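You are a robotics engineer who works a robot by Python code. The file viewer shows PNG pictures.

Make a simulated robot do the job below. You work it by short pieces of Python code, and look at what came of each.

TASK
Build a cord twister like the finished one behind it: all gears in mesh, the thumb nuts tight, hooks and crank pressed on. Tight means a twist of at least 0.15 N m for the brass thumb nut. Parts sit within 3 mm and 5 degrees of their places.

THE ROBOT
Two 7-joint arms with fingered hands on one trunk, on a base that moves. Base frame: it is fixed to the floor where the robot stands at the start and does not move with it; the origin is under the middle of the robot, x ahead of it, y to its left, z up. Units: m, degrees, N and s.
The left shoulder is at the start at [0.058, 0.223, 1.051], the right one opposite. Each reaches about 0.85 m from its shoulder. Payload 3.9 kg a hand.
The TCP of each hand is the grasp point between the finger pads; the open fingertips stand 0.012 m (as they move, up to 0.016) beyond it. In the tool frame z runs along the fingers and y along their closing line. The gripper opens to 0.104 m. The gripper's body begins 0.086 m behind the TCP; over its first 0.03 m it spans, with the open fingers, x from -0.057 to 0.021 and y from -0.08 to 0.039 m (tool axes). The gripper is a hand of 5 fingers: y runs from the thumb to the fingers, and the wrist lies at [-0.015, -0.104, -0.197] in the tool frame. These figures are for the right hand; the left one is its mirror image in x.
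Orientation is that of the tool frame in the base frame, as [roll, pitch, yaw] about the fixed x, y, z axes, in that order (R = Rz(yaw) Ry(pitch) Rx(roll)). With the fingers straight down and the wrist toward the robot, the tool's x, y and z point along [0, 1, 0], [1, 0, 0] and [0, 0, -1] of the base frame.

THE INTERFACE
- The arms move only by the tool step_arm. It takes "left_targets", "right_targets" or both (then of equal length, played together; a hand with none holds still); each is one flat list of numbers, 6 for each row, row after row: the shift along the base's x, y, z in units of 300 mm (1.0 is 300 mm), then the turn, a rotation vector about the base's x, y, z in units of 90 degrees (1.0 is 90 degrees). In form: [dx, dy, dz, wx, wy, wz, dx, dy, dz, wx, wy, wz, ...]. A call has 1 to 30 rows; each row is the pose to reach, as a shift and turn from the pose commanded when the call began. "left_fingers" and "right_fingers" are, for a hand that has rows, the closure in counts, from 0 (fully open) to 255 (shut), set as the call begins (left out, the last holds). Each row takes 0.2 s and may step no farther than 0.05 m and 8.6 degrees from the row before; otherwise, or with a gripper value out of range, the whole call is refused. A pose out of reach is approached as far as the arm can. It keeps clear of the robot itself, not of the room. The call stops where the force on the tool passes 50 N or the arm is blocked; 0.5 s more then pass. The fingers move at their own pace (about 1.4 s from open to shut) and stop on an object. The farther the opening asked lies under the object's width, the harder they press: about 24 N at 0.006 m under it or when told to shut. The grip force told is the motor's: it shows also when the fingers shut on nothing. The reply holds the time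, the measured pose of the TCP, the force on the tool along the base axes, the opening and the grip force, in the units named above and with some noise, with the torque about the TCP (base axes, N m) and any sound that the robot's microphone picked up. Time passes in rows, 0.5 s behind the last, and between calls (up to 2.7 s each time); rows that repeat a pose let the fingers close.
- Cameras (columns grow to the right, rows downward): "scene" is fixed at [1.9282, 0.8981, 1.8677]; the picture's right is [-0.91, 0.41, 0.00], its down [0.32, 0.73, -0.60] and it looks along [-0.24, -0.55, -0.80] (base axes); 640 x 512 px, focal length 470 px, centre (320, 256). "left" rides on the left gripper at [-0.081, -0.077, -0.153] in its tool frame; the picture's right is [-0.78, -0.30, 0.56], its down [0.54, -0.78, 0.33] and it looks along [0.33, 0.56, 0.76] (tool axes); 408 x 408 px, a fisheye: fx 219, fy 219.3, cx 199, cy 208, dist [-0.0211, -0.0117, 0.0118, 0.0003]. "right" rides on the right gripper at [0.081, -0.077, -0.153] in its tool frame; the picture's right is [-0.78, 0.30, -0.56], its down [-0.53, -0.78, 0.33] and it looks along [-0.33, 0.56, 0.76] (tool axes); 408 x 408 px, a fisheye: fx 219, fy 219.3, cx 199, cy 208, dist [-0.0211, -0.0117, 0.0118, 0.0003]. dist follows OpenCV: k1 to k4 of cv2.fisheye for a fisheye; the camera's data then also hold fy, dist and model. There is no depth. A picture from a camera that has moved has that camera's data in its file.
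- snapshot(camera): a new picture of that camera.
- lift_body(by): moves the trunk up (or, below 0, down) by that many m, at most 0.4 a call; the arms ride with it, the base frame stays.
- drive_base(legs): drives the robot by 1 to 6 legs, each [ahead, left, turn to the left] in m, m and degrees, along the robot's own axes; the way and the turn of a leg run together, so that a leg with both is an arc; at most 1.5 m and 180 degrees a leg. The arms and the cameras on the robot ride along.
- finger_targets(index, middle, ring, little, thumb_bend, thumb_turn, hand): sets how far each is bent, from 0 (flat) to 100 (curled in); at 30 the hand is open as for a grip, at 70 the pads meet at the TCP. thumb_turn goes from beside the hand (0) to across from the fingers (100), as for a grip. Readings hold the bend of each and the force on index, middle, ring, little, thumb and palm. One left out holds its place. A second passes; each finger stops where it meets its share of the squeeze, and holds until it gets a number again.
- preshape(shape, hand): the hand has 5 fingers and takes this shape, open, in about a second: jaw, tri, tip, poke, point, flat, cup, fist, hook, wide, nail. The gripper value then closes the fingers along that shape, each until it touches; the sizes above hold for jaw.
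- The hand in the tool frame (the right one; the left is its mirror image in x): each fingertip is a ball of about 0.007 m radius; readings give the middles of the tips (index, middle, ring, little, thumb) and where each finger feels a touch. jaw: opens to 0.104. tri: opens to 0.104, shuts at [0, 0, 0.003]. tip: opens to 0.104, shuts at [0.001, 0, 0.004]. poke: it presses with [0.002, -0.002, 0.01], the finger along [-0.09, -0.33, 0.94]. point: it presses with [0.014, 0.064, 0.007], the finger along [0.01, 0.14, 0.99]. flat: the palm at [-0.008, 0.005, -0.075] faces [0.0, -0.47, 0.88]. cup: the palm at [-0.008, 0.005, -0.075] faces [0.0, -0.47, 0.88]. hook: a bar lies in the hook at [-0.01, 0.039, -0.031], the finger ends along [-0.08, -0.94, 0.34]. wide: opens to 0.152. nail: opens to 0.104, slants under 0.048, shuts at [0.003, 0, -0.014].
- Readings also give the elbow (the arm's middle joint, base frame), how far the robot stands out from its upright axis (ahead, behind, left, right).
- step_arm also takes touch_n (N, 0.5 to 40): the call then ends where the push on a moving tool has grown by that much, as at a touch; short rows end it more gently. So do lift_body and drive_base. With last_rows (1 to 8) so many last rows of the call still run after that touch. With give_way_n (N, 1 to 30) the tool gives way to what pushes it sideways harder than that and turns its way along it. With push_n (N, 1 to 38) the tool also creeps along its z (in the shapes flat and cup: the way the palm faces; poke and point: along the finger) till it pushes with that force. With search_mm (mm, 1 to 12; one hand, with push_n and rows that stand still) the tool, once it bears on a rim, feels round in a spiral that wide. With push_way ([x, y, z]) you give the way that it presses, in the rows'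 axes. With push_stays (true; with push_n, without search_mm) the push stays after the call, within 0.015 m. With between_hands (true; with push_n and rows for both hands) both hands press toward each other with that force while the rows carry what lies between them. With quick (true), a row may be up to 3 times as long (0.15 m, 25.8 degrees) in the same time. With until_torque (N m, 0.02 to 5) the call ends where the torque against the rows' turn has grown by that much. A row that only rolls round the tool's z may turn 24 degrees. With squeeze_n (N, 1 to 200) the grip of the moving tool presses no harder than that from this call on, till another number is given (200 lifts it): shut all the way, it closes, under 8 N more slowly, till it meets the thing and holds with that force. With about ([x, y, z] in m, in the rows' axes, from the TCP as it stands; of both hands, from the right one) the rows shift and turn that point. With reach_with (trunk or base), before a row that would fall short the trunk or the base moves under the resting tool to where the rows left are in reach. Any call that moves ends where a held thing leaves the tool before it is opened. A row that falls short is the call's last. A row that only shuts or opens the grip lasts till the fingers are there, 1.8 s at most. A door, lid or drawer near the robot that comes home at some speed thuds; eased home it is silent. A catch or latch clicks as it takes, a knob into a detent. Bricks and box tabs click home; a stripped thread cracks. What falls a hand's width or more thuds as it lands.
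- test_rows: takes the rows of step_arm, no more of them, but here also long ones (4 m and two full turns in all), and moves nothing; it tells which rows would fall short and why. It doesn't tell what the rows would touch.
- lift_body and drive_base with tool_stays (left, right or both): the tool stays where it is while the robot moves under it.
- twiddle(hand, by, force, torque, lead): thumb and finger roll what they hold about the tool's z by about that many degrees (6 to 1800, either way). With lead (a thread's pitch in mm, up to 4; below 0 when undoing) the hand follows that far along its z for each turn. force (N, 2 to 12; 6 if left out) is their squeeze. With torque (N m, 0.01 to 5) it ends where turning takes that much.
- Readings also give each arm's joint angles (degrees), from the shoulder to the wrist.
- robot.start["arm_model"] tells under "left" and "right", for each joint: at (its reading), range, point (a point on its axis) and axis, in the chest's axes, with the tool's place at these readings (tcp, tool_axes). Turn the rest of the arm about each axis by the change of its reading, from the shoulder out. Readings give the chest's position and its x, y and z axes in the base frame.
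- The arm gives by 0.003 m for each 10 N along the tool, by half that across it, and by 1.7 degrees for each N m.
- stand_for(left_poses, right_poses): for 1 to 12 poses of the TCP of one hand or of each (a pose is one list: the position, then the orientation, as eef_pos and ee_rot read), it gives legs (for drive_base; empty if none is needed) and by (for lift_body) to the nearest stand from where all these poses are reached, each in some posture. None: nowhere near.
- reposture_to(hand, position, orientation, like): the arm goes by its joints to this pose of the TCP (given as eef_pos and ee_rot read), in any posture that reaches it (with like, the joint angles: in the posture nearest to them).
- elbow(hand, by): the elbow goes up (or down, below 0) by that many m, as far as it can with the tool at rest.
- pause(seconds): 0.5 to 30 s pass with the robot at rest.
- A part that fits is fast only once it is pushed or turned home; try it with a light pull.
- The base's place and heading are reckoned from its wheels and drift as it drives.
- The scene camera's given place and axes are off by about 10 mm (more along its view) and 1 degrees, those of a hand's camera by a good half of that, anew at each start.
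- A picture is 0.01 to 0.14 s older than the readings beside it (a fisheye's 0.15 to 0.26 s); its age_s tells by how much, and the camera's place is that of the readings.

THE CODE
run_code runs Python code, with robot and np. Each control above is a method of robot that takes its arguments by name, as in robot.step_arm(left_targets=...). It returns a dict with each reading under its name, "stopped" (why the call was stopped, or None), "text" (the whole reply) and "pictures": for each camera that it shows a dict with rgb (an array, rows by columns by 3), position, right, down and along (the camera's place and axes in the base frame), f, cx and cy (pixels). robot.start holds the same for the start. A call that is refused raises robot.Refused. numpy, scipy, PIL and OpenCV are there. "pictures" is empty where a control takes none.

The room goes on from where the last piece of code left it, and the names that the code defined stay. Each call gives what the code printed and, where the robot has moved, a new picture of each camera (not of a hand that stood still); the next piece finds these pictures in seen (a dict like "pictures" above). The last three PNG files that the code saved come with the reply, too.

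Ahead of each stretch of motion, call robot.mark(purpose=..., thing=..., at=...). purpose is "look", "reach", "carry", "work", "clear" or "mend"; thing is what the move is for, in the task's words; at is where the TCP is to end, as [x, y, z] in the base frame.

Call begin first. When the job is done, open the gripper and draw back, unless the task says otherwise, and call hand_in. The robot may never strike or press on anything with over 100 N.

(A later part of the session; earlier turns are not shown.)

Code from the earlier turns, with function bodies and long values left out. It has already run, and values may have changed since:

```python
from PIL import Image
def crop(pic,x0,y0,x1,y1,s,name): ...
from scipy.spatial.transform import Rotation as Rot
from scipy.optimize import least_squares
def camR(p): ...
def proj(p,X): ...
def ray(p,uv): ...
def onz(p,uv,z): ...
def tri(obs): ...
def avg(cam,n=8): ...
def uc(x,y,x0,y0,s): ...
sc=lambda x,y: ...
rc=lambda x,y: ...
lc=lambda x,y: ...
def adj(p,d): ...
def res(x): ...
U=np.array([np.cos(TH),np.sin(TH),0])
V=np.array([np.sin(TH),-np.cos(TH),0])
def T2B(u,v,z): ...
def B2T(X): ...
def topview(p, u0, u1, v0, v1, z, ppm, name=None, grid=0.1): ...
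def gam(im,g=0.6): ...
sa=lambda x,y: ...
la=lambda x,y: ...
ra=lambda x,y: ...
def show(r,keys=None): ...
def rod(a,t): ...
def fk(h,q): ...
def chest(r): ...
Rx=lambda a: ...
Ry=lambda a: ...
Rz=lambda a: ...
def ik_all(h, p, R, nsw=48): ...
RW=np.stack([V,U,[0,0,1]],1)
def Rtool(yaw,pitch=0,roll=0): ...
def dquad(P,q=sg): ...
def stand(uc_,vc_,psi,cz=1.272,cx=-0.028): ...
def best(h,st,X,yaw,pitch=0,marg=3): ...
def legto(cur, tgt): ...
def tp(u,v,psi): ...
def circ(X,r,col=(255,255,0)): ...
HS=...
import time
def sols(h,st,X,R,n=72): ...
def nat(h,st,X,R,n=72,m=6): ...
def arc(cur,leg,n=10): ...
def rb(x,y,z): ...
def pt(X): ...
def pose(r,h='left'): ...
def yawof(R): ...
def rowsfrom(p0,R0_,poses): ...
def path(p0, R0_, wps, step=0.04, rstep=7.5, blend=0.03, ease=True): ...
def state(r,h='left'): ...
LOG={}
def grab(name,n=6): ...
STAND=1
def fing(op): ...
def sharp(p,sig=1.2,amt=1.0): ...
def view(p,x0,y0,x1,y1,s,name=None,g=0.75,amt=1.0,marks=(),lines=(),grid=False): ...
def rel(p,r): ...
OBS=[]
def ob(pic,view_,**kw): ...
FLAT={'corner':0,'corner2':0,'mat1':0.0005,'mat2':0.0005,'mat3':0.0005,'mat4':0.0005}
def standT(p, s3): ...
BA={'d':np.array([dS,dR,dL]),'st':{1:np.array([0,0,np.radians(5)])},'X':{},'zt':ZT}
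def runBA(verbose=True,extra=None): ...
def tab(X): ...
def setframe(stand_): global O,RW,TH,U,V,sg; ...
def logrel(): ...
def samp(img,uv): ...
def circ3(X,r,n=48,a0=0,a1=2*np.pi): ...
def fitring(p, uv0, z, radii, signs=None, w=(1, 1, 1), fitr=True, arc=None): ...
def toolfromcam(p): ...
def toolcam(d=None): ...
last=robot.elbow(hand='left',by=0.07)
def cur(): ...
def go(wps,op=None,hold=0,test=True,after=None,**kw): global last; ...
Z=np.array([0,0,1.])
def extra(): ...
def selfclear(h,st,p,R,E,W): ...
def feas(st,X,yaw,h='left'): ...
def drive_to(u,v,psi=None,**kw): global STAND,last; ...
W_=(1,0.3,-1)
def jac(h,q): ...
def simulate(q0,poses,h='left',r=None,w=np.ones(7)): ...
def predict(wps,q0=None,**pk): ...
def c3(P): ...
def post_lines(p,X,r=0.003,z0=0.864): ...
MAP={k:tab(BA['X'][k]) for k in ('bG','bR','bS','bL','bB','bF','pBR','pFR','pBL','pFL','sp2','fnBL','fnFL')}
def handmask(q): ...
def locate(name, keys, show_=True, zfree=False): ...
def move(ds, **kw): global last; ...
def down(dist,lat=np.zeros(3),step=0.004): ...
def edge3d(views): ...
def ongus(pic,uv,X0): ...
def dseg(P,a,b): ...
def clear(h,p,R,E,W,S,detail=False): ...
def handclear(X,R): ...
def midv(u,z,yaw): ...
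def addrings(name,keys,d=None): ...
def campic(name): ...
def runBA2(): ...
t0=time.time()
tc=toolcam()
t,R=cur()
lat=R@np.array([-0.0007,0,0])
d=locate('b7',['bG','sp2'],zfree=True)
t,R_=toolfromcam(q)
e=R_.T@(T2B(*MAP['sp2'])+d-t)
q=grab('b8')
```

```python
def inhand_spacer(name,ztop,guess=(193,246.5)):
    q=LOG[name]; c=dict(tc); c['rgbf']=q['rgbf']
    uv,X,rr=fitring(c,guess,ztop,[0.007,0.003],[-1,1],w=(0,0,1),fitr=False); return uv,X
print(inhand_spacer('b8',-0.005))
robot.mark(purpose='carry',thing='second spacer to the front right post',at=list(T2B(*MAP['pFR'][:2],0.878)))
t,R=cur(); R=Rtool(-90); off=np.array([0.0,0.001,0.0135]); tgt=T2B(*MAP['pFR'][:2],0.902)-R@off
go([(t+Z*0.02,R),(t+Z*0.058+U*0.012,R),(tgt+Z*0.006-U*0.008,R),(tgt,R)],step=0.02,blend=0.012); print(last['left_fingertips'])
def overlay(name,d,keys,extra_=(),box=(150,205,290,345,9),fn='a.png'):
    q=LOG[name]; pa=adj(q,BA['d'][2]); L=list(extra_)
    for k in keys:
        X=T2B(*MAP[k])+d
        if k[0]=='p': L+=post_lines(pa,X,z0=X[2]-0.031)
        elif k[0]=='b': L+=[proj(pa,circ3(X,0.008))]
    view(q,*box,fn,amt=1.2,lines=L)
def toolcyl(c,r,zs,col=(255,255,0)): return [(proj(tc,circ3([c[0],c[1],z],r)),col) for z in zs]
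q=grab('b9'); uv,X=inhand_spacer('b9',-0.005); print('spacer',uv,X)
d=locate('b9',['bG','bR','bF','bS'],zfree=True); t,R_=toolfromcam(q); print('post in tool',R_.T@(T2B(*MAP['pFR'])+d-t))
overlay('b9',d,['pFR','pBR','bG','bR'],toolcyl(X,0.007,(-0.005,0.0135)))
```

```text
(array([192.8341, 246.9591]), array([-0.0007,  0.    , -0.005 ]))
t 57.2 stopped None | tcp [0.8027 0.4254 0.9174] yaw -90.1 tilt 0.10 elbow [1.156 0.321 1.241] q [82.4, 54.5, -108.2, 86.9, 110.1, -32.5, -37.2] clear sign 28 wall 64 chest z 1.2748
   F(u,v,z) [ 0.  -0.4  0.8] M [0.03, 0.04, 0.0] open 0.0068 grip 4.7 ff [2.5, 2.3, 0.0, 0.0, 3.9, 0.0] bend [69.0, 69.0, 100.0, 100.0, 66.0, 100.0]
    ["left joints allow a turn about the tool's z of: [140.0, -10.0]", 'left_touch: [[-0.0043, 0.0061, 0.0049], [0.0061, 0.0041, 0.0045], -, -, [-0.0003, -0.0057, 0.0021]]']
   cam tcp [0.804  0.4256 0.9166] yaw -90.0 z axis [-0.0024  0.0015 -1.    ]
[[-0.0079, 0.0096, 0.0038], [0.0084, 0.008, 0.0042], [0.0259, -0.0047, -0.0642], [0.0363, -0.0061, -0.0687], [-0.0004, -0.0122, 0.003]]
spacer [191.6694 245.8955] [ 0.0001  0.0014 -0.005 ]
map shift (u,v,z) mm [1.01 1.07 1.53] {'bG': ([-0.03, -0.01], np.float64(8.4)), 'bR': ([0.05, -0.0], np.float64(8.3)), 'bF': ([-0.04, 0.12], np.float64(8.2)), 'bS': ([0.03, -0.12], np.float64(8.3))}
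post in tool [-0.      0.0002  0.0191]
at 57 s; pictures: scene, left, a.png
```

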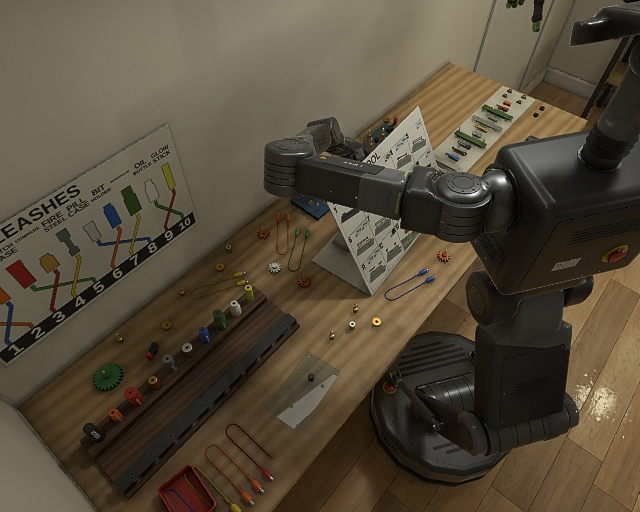

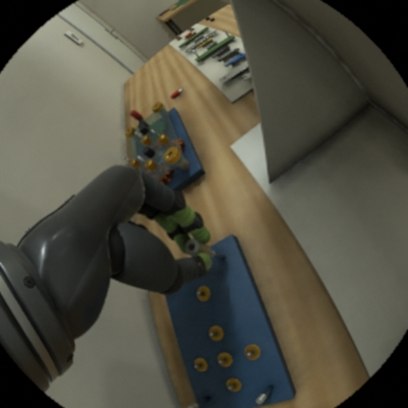

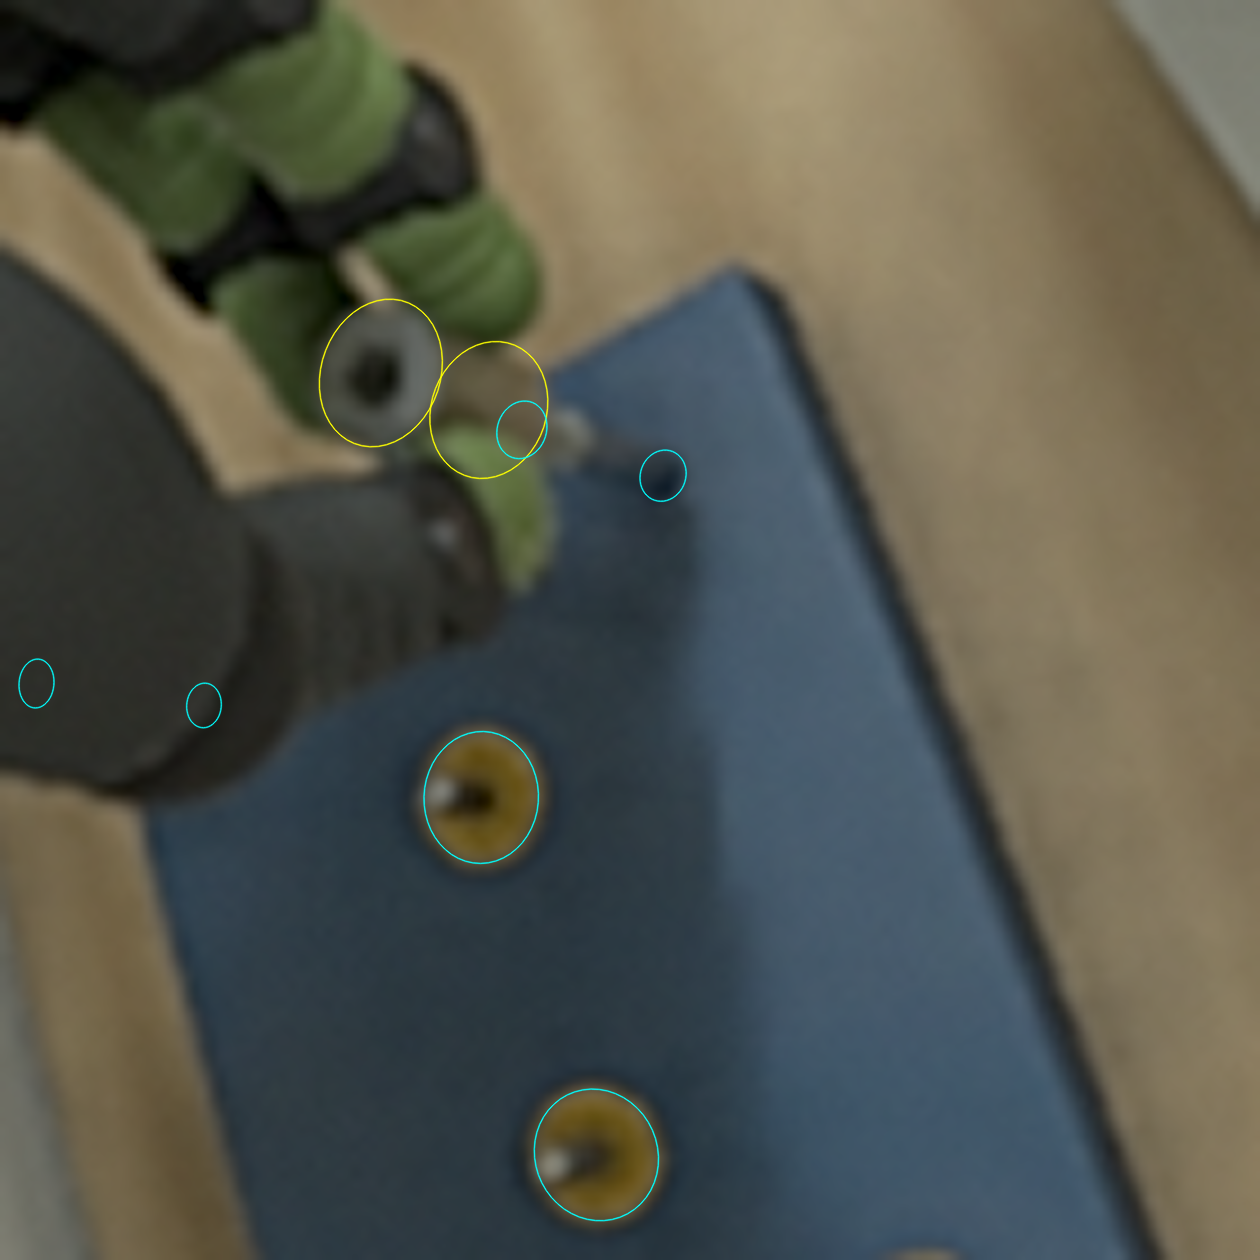

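```python
lat=R_@np.array([-0.0003,-0.0010,0]); lat[2]=0
move(down(0.040,lat),touch_n=3.5); print(last['left_fingertips'])
q=grab('b10'); uv,X=inhand_spacer('b10',-0.005); print('spacer',uv,X)
d=locate('b10',['bG','bR','bF','bS'],zfree=True); t,R_=toolfromcam(q); print('post in tool',R_.T@(T2B(*MAP['pFR'])+d-t))
view(q,160,205,250,295,12,'a.png',amt=1.2)
```

```text
t 60.0 stopped stopped in row 10 (left hand): the force on the tool changed by as much as was asked; the commanded pose now lies on the row's line, as far along as the tool got | tcp [0.8043 0.4253 0.88  ] yaw -90.1 tilt 0.10 elbow [1.148 0.32  1.22 ] q [76.7, 52.5, -106.4, 83.0, 111.1, -29.9, -41.1] clear sign 46 wall 64 chest z 1.2748
   F(u,v,z) [-1.5 -1.5  1.9] M [-0.01, 0.01, 0.03] open 0.0075 grip 4.7 ff [3.5, 2.5, 0.0, 0.1, 3.6, 0.0] bend [69.0, 69.0, 100.0, 100.0, 66.0, 100.0]
    ["left joints allow a turn about the tool's z of: [130.0, 0.0]", "stopped in row 10 (left hand): the force on the tool changed by as much as was asked; the commanded pose now lies on the row's line, as far along as the tool got", 'left_touch: [[-0.005, 0.0065, 0.0039], [0.0065, 0.0052, 0.0041], -, -, [-0.0009, -0.0058, 0.0038]]']
   cam tcp [0.8036 0.4231 0.8775] dz read -37.4
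[[-0.0079, 0.0096, 0.0038], [0.0084, 0.008, 0.0042], [0.0259, -0.0047, -0.0642], [0.0363, -0.0061, -0.0687], [0.0005, -0.0119, 0.0031]]
spacer [190.7349 247.5343] [ 0.0014  0.0006 -0.005 ]
map shift (u,v,z) mm [-0.17  0.9  -3.56] {'bG': ([-0.61, -0.27], np.float64(6.9)), 'bR': ([0.58, 0.56], np.float64(8.3)), 'bF': ([-0.34, 0.15], np.float64(8.1)), 'bS': ([0.39, -0.29], np.float64(8.3))}
post in tool [ 0.0022  0.0009 -0.0149]
at 60 s; pictures: scene, left, a.png
```

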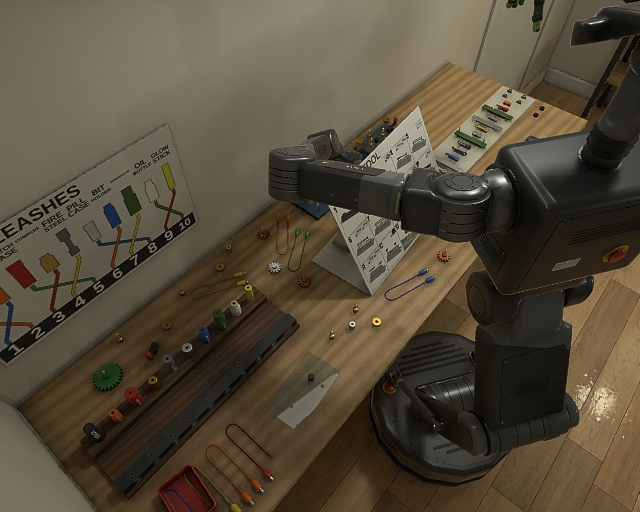

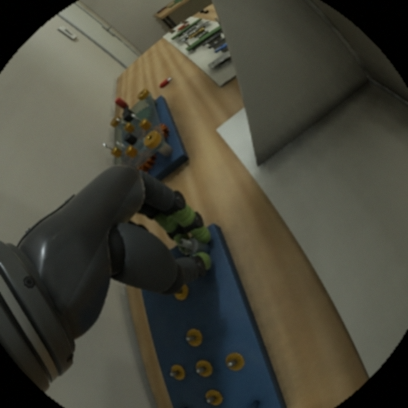

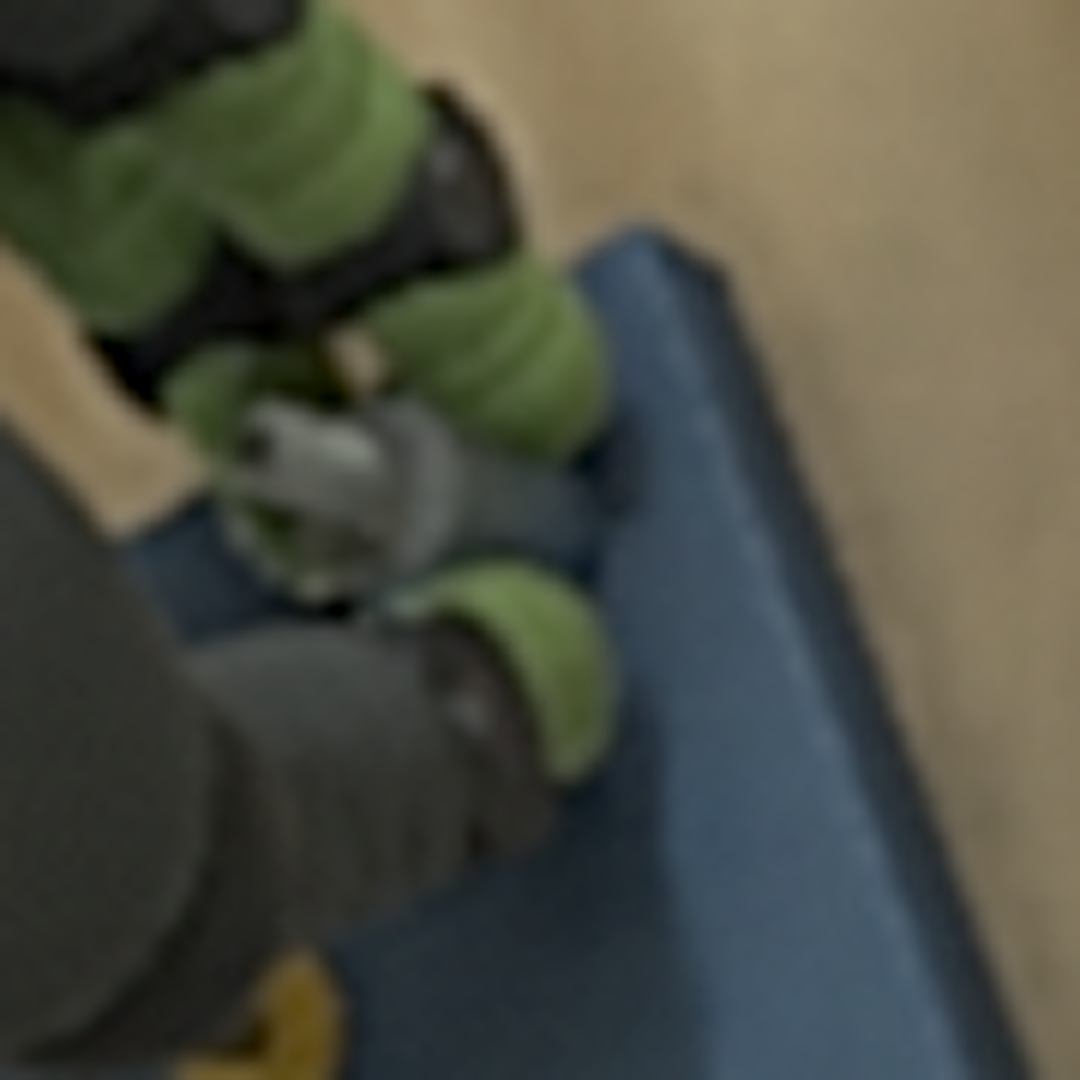

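```python
ims=[view(LOG[k],100,150,230,280,5,amt=1.0,g=0.55,grid=True) for k in ('a0','a1','a5','b8')]
Image.fromarray(np.vstack([np.hstack(ims[:2]),np.hstack(ims[2:])])).save('a.png')
for k in ('a0','a1','a5','b8'): print(k,LOG[k]['tips'].tolist())
SA=campic('S0')
for k,uv,z in (('sp3 top',uc(594,148,80,210,4),0.868),('g3',uc(734,96,80,210,4),0.858),('gw',uc(778,231,80,210,4),0.858),('g4',uc(898,287,80,210,4),0.858),('sp4 top',uc(1088,456,80,210,4),0.868)):
    print(k,tab(onz(SA,uv,z)))
print(tab(onz(campic('b0'),uc(44,648,130,190,6),0.868)))
```

```text
a0 [[-0.0065, 0.0585, 0.0028], [0.0113, 0.059, 0.0046], [0.0287, 0.0601, 0.0003], [0.0425, 0.0564, -0.0193], [-0.0002, -0.0582, 0.0012]]
a1 [[-0.009, 0.0299, 0.0045], [0.0081, 0.03, 0.0039], [0.024, -0.0069, -0.0551], [0.037, -0.0082, -0.0621], [-0.0002, -0.0309, 0.0025]]
a5 [[-0.0075, 0.0239, 0.0041], [0.0096, 0.0235, 0.0042], [0.0248, -0.0067, -0.0553], [0.0373, -0.0085, -0.0622], [-0.0004, -0.0246, 0.0028]]
b8 [[-0.0099, 0.0115, 0.0053], [0.0084, 0.008, 0.0042], [0.0249, -0.0077, -0.0595], [0.0362, -0.0079, -0.0657], [-0.0006, -0.0131, 0.0036]]
sp3 top [1.2057 0.5225 0.868 ]
g3 [1.1065 0.4891 0.858 ]
gw [1.1702 0.386  0.858 ]
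g4 [1.152  0.2963 0.858 ]
sp4 top [1.174  0.1239 0.868 ]
[1.2084 0.5235 0.868 ]
at 60 s; pictures: a.png
```

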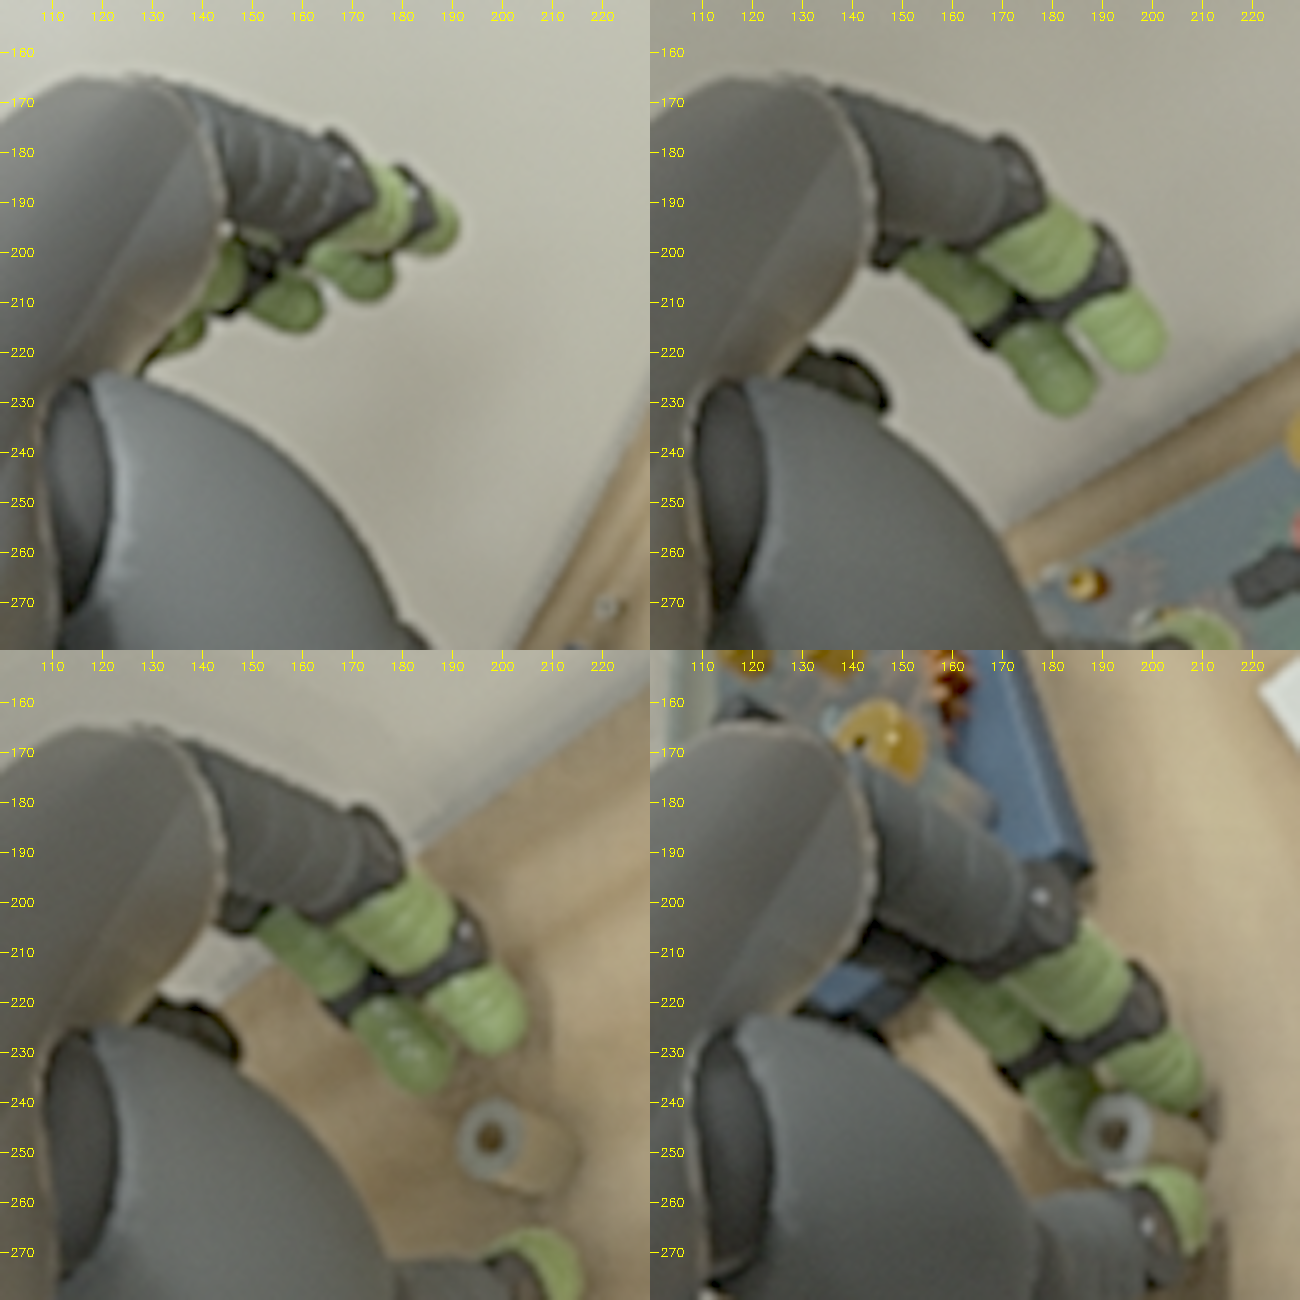

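```python
def onx(uv,x): d_=ray(tc,uv); return tc['position']+d_*(x-tc['position'][0])/d_[0]
for k,a,b,c_ in (('a0',(165,187),(179,192),(186,195)),('a1',(169,189),(187,205),(196,217)),('a5',(171,193),(189,211),(198,223)),('b8',(175,203),(194,222),(203,234))):
    x=LOG[k]['tips'][0][0]; M=onx((128,183),-0.012); A_=onx(a,(x-0.012)/2); B_=onx(b,x*0.8-0.0024); C_=onx(c_,x)
    print(k,M,A_,B_,C_,np.linalg.norm(A_-M),np.linalg.norm(B_-A_),np.linalg.norm(C_-B_))
print('thumb IP',onx((196,283),0),onx((193,270),0),'MCP',onx((165,283),0),onx((163,276),0))
```

```text
a0 [-0.012   0.0213 -0.0798] [-0.0092  0.0449 -0.0348] [-0.0076  0.053  -0.0112] [-0.0065  0.0572  0.0028] 0.0508380692532268 0.025059109944076056 0.014627439492640922
a1 [-0.012   0.0213 -0.0798] [-0.0105  0.0434 -0.0316] [-0.0096  0.0374 -0.008 ] [-0.009   0.0285  0.0025] 0.05301087794404542 0.02435093736888924 0.013784510916134678
a5 [-0.012   0.0213 -0.0798] [-0.0097  0.0408 -0.029 ] [-0.0084  0.0324 -0.0057] [-0.0075  0.0238  0.0054] 0.05440539658920952 0.024833781532894967 0.014048951613768696
b8 [-0.012   0.0213 -0.0798] [-0.011   0.0289 -0.0294] [-0.0103  0.0187 -0.0072] [-0.0099  0.0097  0.0025] 0.05099787054603797 0.024454400843937456 0.013203715218331046
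thumb IP [ 0.     -0.0329 -0.0159] [ 0.     -0.022  -0.0144] MCP [ 0.     -0.0356 -0.0501] [ 0.     -0.031  -0.0503]
at 60 s; pictures: none, as the robot has not moved
```

```python
HAND={'op':0.034,'shape':'tri'}
def handspheres(op=None,shape=None):
    op=HAND['op'] if op is None else op; shape=shape or HAND['shape']; y=op/2+0.007
    L=[]
    xs=((-0.008,-0.011,-0.012),(0.009,0.008,0.008)) if shape=='tri' else ((0.0,-0.007,-0.012),)
    for i,(a,b,c_) in enumerate(xs):
        yp=min(y+0.017+0.003*i,0.047+0.15*(y-0.03) if y>0.03 else 1)
        L+=[[a,y,0.004,0.0075],[(a*2+b)/3,y+0.009,-0.007,0.008],[b,yp,-0.03,0.0095],[(b+c_)/2,(yp+0.023)/2,-0.055,0.01],[c_,0.023,-0.08,0.014]]
    if shape!='tri': L+=[[0.009,0.016,-0.027,0.0095],[0.008,0.025,-0.08,0.014],[0.009,-0.005,-0.035,0.009]]
    L+=[[0.026,0.012,-0.03,0.0095],[0.042,0.005,-0.04,0.009],[0.026,-0.007,-0.04,0.009],[0.027,0.022,-0.08,0.014],[0.045,0.014,-0.085,0.013],[0.044,-0.03,-0.11,0.014]]
    L+=[[0,-y-0.001,0.003,0.0085],[0,-y-0.009,-0.015,0.009],[0,-0.03-0.25*y,-0.05,0.014],[0,-0.04,-0.09,0.022]]
    L+=[[0.017,-0.03,-0.115,0.04],[0.015,-0.065,-0.145,0.042],[0.015,-0.104,-0.197,0.05],[-0.085,-0.082,-0.16,0.022]]
    L=np.array(L); L[:,0]*=-1
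    return L
def sethand(op=None,shape=None):
    global HS
    if op is not None: HAND['op']=op
    if shape: HAND['shape']=shape
    HS=handspheres()
sethand(0.026)
def Rt(yaw,lean=0): return Rtool(yaw,0,lean)
print(RW.T@Rt(90,20)[:,2])
def lowest(X,R): H=HS.copy(); H[:,0]*=-1; return (X+H[:,:3]@R.T)[:,2]-H[:,3]
for lean in (0,-10,-15,-20,-25,10,20,30,35):
    print(lean,[(y,round(handclear(T2B(1.207,0.523,0.864),Rt(y,lean))[1]*1e3)) for y in ((0,30,45,60,70,80,90) if lean<=0 else (-60,-75,-90,-105,-120,-135))], round((lowest(T2B(1.207,0.523,0.864),Rt(0,lean)).min()-0.85)*1e3))
```

```text
[-0.342   0.     -0.9397]
0 [(0, -17), (30, -15), (45, -11), (60, -23), (70, -42), (80, -59), (90, -75)] 3
-10 [(0, -17), (30, -12), (45, -8), (60, -1), (70, -15), (80, -31), (90, -46)] 1
-15 [(0, -17), (30, -11), (45, -6), (60, 2), (70, 0), (80, -16), (90, -31)] 0
-20 [(0, -17), (30, -10), (45, -4), (60, 4), (70, 8), (80, -1), (90, -15)] 0
-25 [(0, -17), (30, -8), (45, -2), (60, 5), (70, 9), (80, 12), (90, 1)] -1
10 [(-60, -14), (-75, -13), (-90, -11), (-105, -26), (-120, -53), (-135, -78)] 1
20 [(-60, -2), (-75, -3), (-90, -3), (-105, -1), (-120, -24), (-135, -54)] 0
30 [(-60, 6), (-75, 6), (-90, 7), (-105, 8), (-120, 4), (-135, -31)] -1
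35 [(-60, 6), (-75, 10), (-90, 12), (-105, 13), (-120, 12), (-135, -20)] -1
at 60 s; pictures: none, as the robot has not moved
```

```python
def showpred(o,k=2):
    for x in o[::k]+[o[-1]]: print('  ',np.round(x[0]).astype(int),np.round(x[1],2),np.round(np.array(x[2])*1e3),'%.4f'%x[3])
t,R=cur(); Rg=Rt(68,-22); c=T2B(1.207,0.523,0)
wp=[(t+Z*0.04,R),(T2B(0.86,0.44,0.945),Rt(-90)),(T2B(1.08,0.44,0.96),Rt(-75)),(T2B(1.17,0.45,0.97),Rt(-10)),(T2B(1.2,0.48,0.95),Rt(55,-18)),(c+Z*0.91-V*0.01,Rg),(c+Z*0.864,Rg)]
o=predict(wp); showpred(o)
print('back')
wp2=[(c+Z*0.93-V*0.02,Rg),(T2B(0.946,0.499,0.93),Rg),(T2B(0.946,0.499,0.88),Rg)]
o2=simulate(o[-1][0],path(c+Z*0.864,Rg,wp2)); showpred(o2)
```

```text
pred: min sign 28 wall 8 maxerr 0.0001 end q [  83.   81. -128.   93.   34.  -59.  158.] elbow [1.291 0.246 1.255] end sign 86
   [  79   54 -107   85  110  -32  -39] [1.15 0.32 1.23] [36. 66.] 0.0000
   [  83   63 -105   90  113  -38  -44] [1.2  0.31 1.25] [31. 53.] 0.0000
   [  83   75 -105   95  114  -39  -46] [1.26 0.27 1.26] [31. 56.] 0.0000
   [  83   86 -105   97  117  -40  -52] [1.31 0.23 1.27] [29. 55.] 0.0000
   [  83   95 -105   97  120  -41  -54] [1.34 0.19 1.27] [46. 54.] 0.0000
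   [  81  100 -103  102  109  -34  -35] [1.35 0.17 1.28] [37. 54.] 0.0000
   [  77  103 -101  106   92  -30   -8] [1.36 0.15 1.28] [31. 56.] 0.0000
   [  77  106 -101  110   71  -31   21] [1.37 0.14 1.29] [32. 59.] 0.0000
   [  80  107 -103  112   56  -37   46] [1.37 0.13 1.28] [43. 55.] 0.0000
   [  83  107 -107  114   45  -42   67] [1.37 0.13 1.28] [61. 51.] 0.0000
   [  86  106 -111  114   38  -48   87] [1.37 0.13 1.27] [75. 47.] 0.0000
   [  89  104 -115  114   34  -55  104] [1.37 0.14 1.27] [64. 44.] 0.0000
   [  90  102 -117  113   33  -62  120] [1.36 0.16 1.27] [56. 43.] 0.0000
   [  90   96 -120  108   34  -66  137] [1.34 0.18 1.26] [57. 35.] 0.0001
   [  85   84 -126   96   34  -61  155] [1.3  0.24 1.26] [83. 12.] 0.0000
   [  83   81 -128   93   34  -59  158] [1.29 0.25 1.25] [86.  8.] 0.0000
back
   [  85   84 -126   97   34  -62  154] [1.3  0.23 1.26] [82. 14.] 0.0001
   [  91   88 -123  106   36  -72  150] [1.32 0.22 1.26] [49. 28.] 0.0000
   [  90   77 -122  107   40  -79  158] [1.27 0.26 1.26] [34. 29.] 0.0000
   [  89   65 -120  104   45  -85  164] [1.21 0.3  1.26] [31. 31.] 0.0000
   [  86   53 -118   98   49  -88  168] [1.15 0.33 1.25] [26. 32.] 0.0000
   [  81   48 -118   92   48  -84  171] [1.13 0.33 1.23] [24. 32.] 0.0000
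   [  81   48 -118   92   48  -84  171] [1.13 0.33 1.23] [24. 32.] 0.0000
at 60 s; pictures: none, as the robot has not moved
```

```python
robot.mark(purpose='clear',thing='spacer on the front right post',at=list(t+Z*0.045))
move([np.zeros(3)],op=0.028)
t,R=cur()
robot.mark(purpose='reach',thing='third spacer by the wall',at=list(T2B(1.207,0.523,0.864)))
go([(t+Z*0.045,R),(T2B(0.86,0.44,0.95),Rt(-90)),(T2B(1.08,0.445,0.96),Rt(-75)),(T2B(1.15,0.45,0.965),Rt(-30))],blend=0.02)
q=grab('c0'); view(q,0,100,408,408,3,'a.png',grid=True)
```

```text
t 61.6 stopped None | tcp [0.8045 0.4253 0.8795] yaw -90.1 tilt 0.10 elbow [1.148 0.32  1.22 ] q [76.7, 52.5, -106.5, 83.1, 110.9, -29.9, -41.0] clear sign 46 wall 64 chest z 1.2748
   F(u,v,z) [0.4 0.1 0.2] M [-0.01, 0.0, 0.0] open 0.029 grip 0.1 ff [0.1, 0.0, 0.0, 0.0, 0.1, 0.0] bend [59.0, 60.0, 96.0, 97.0, 58.0, 100.0]
    ["left joints allow a turn about the tool's z of: [130.0, 0.0]", 'left_mean force: [-0.39, 0.1, 0.4]']
   cam tcp [0.8038 0.4232 0.8771] dz read -0.5
t 65.9 stopped None | tcp [1.1497 0.4509 0.9667] yaw -30.2 tilt 0.50 elbow [1.369 0.137 1.289] q [77.0, 105.9, -101.5, 108.1, 75.7, -29.3, 14.8] clear sign 37 wall 56 chest z 1.2749
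   F(u,v,z) [ 0.4  0.  -0.7] M [0.02, -0.03, -0.02] open 0.029 grip 0.1 ff [0.0, 0.1, 0.0, 0.1, 0.1, 0.0] bend [59.0, 60.0, 95.0, 96.0, 58.0, 100.0]
    ["left joints allow a turn about the tool's z of: [0.0, 0.0]"]
   cam tcp [1.1504 0.4504 0.9661] yaw -30.0 z axis [ 0.005  -0.0014 -1.    ]
at 66 s; pictures: scene, left, a.png
```

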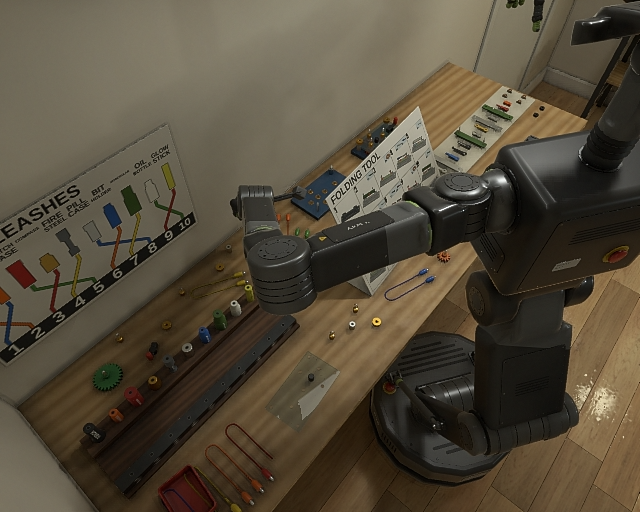

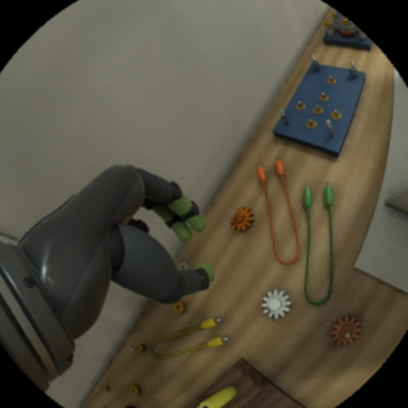

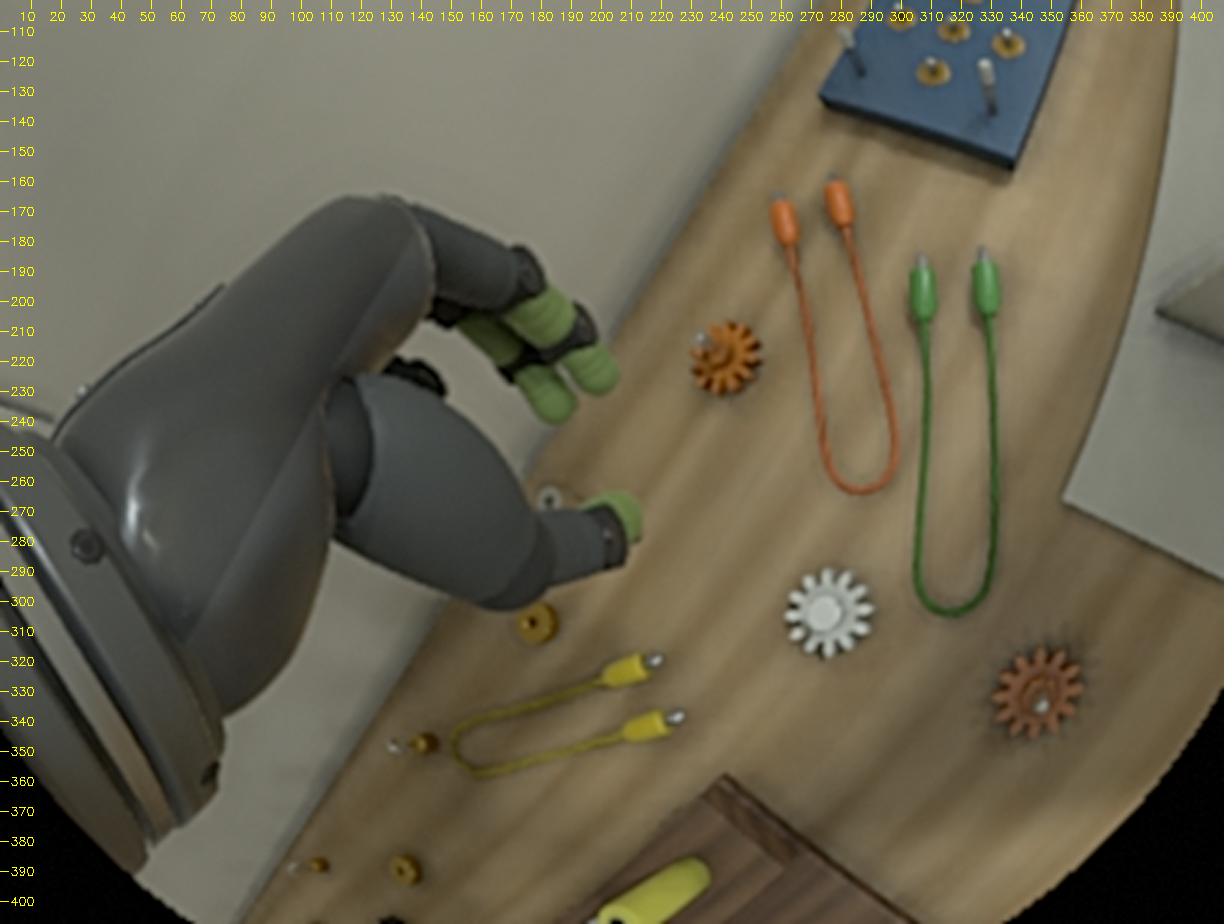

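```python
d=locate('c0',['bL','bS','bF','bB','bR'],zfree=False); pa=adj(LOG['c0'],BA['d'][2])
overlay('c0',d,['pFL','pBL','pFR','pBR'],box=(265,50,375,165,10))
ims=[view(LOG['c0'],x,y,x+44,y+44,14,amt=1.2) for x,y in ((220,197),(254,282),(324,309),(160,245))]
Image.fromarray(np.vstack([np.hstack(ims[:2]),np.hstack(ims[2:])])).save('b.png')
print(B2T(onz(pa,uc(549,497,0,100,3),0.868)-d))
```

```text
map shift (u,v,z) mm [-0.53  1.72 -0.1 ] {'bL': ([-0.13, 0.06], np.float64(8.3)), 'bS': ([0.02, -0.01], np.float64(8.3)), 'bF': ([-0.02, 0.16], np.float64(8.3)), 'bB': ([0.05, -0.17], np.float64(8.4)), 'bR': ([0.06, -0.07], np.float64(8.4))}
[1.2039 0.5232 0.8681]
at 66 s; pictures: a.png, b.png
```

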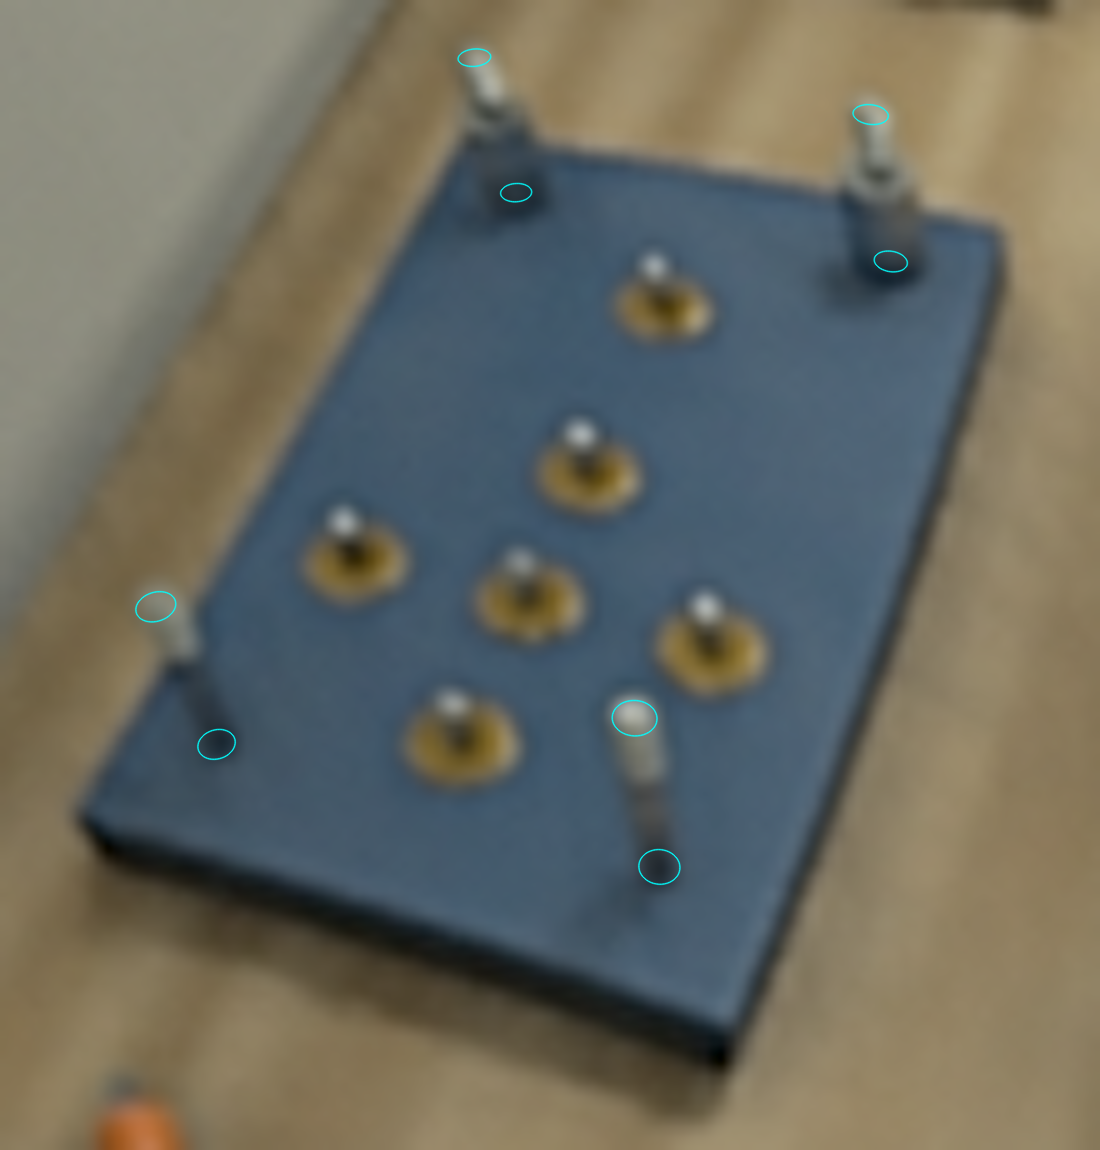

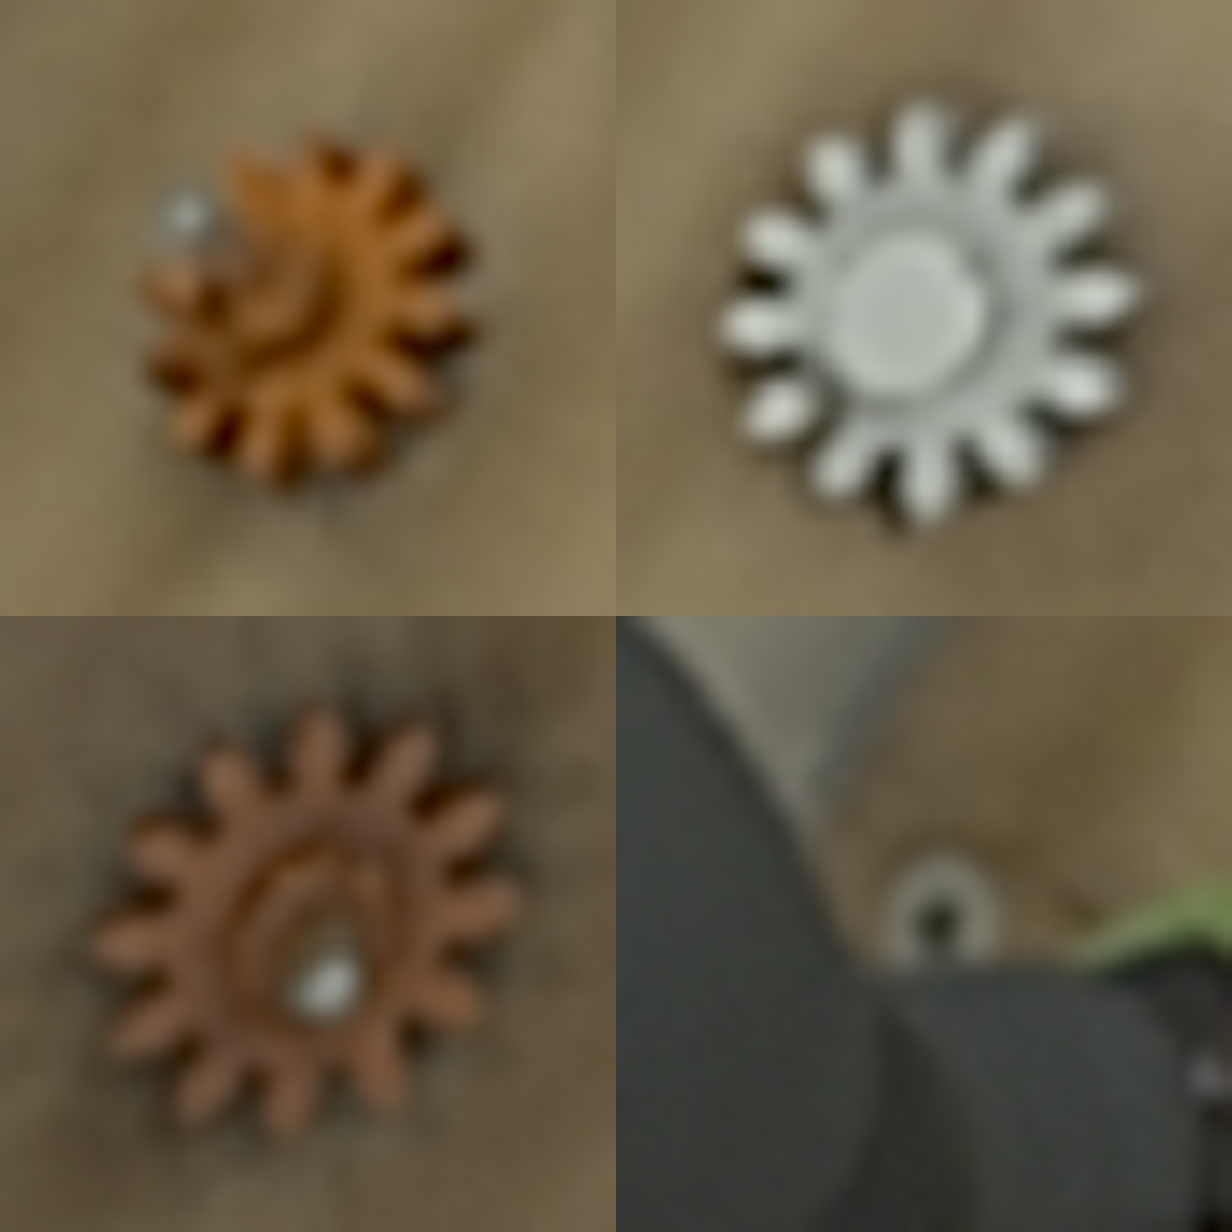

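```python
c=T2B(1.2045,0.523,0)+d*[1,1,0]
wp=[(T2B(1.19,0.48,0.95),Rt(45,-15)),(c+Z*0.90-V*0.006,Rg)]
o=predict(wp)
go(wp,op=0.026)
q=grab('c1'); pa=adj(q,BA['d'][2])
view(q,100,130,330,360,5,'a.png',lines=[proj(pa,circ3(c+Z*0.868,0.007)),proj(pa,np.array([T2B(u,0.555,0.85)+d for u in np.linspace(1.1,1.35,20)]))],grid=True)
```

```text
pred: min sign 38 wall 12 maxerr 0.0001 end q [  89.   86. -126.   98.   35.  -64.  152.] elbow [1.311 0.229 1.262] end sign 79
t 69.4 stopped None | tcp [1.2032 0.5202 0.9007] yaw 67.6 tilt 21.60 elbow [1.312 0.227 1.256] q [82.3, 86.4, -118.7, 98.8, 35.2, -65.3, 150.2] clear sign 80 wall 10 chest z 1.2717
   F(u,v,z) [-1.  -0.6  0. ] M [0.02, 0.01, 0.0] open 0.0262 grip 0.0 ff [0.0, 0.1, 0.0, 0.0, 0.0, 0.0] bend [60.0, 60.0, 95.0, 96.0, 60.0, 100.0]
    ["left joints allow a turn about the tool's z of: [80.0, -60.0]"]
   cam tcp [1.2034 0.5189 0.8995] yaw 67.7 z axis [ 0.3419 -0.14   -0.9292]
at 69 s; pictures: scene, left, a.png
```

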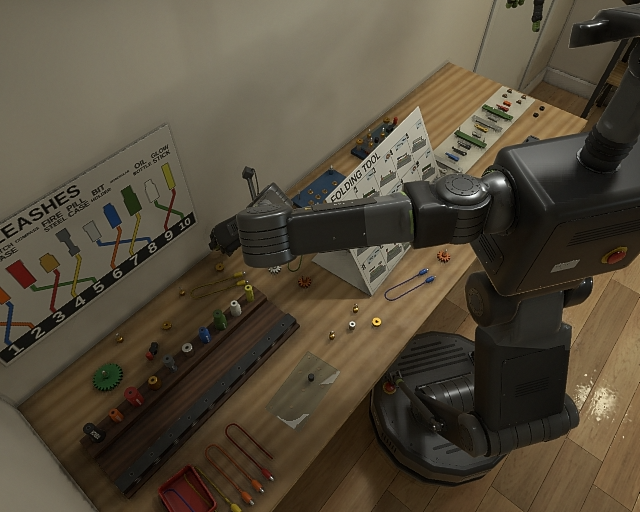

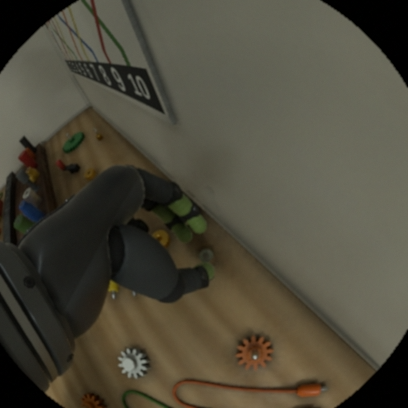

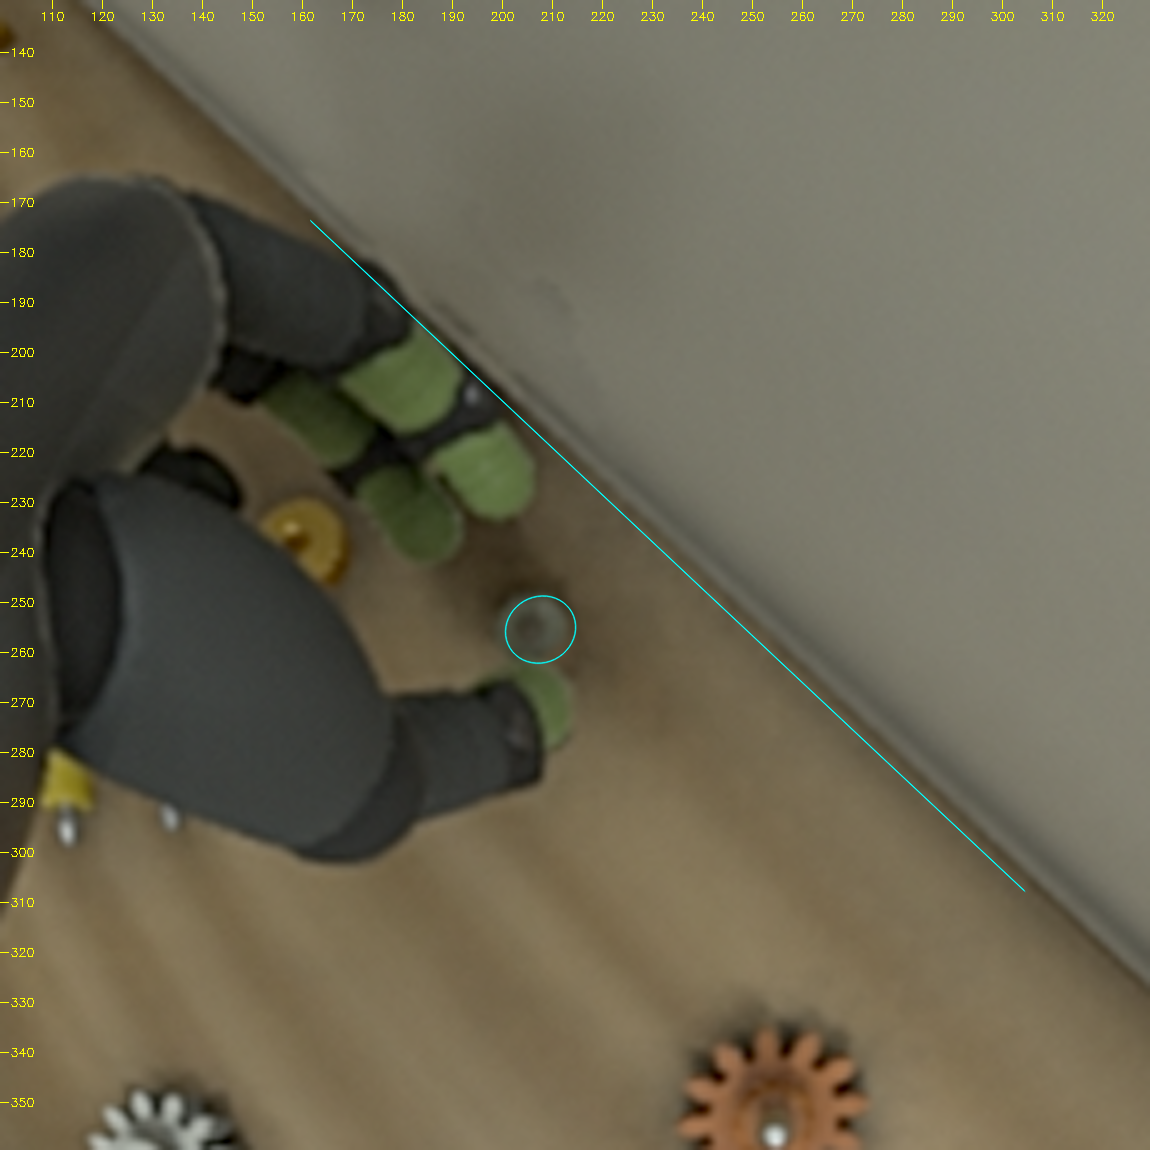

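```python
t,R=cur(); uv,X,rr=fitring(pa,(206,255),0.868,[0.007],[-1],w=(-1,0,1.5),fitr=False); print(uv,B2T(X))
Rg=Rt(64,-18); PAD=np.array([0.0005,0.0008,0.004])
tgt=np.r_[X[:2],0.8625]-Rg@PAD
print(handclear(tgt,Rg),lowest(tgt,Rg).min())
go([(tgt+Z*0.02,Rg),(tgt+Z*0.008,Rg)],step=0.012)
q=grab('c2'); pa=adj(q,BA['d'][2]); t,R=toolfromcam(q)
view(q,160,205,250,295,12,'a.png',lines=[proj(pa,circ3(X,0.007))],g=0.6)
```

```text
[205.695  254.8446] [1.2057 0.5237 0.868 ]
(np.float64(0.10021982487947163), np.float64(0.005520205481057425)) 0.852373355547813
t 71.3 stopped None | tcp [1.2052 0.523  0.8757] yaw 64.2 tilt 17.90 elbow [1.299 0.24  1.257] q [80.3, 83.1, -120.8, 93.5, 36.9, -60.2, 147.0] clear sign 89 wall 5 chest z 1.2765
   F(u,v,z) [-0.5 -0.2  0.4] M [-0.03, -0.01, 0.03] open 0.0262 grip 0.1 ff [0.0, 0.0, 0.0, 0.0, 0.1, 0.1] bend [60.0, 60.0, 95.0, 96.0, 60.0, 100.0]
    ["left joints allow a turn about the tool's z of: [70.0, -110.0]"]
   cam tcp [1.2051 0.5243 0.8751] yaw 64.2 z axis [ 0.2789 -0.1372 -0.9505]
at 71 s; pictures: scene, left, a.png
```

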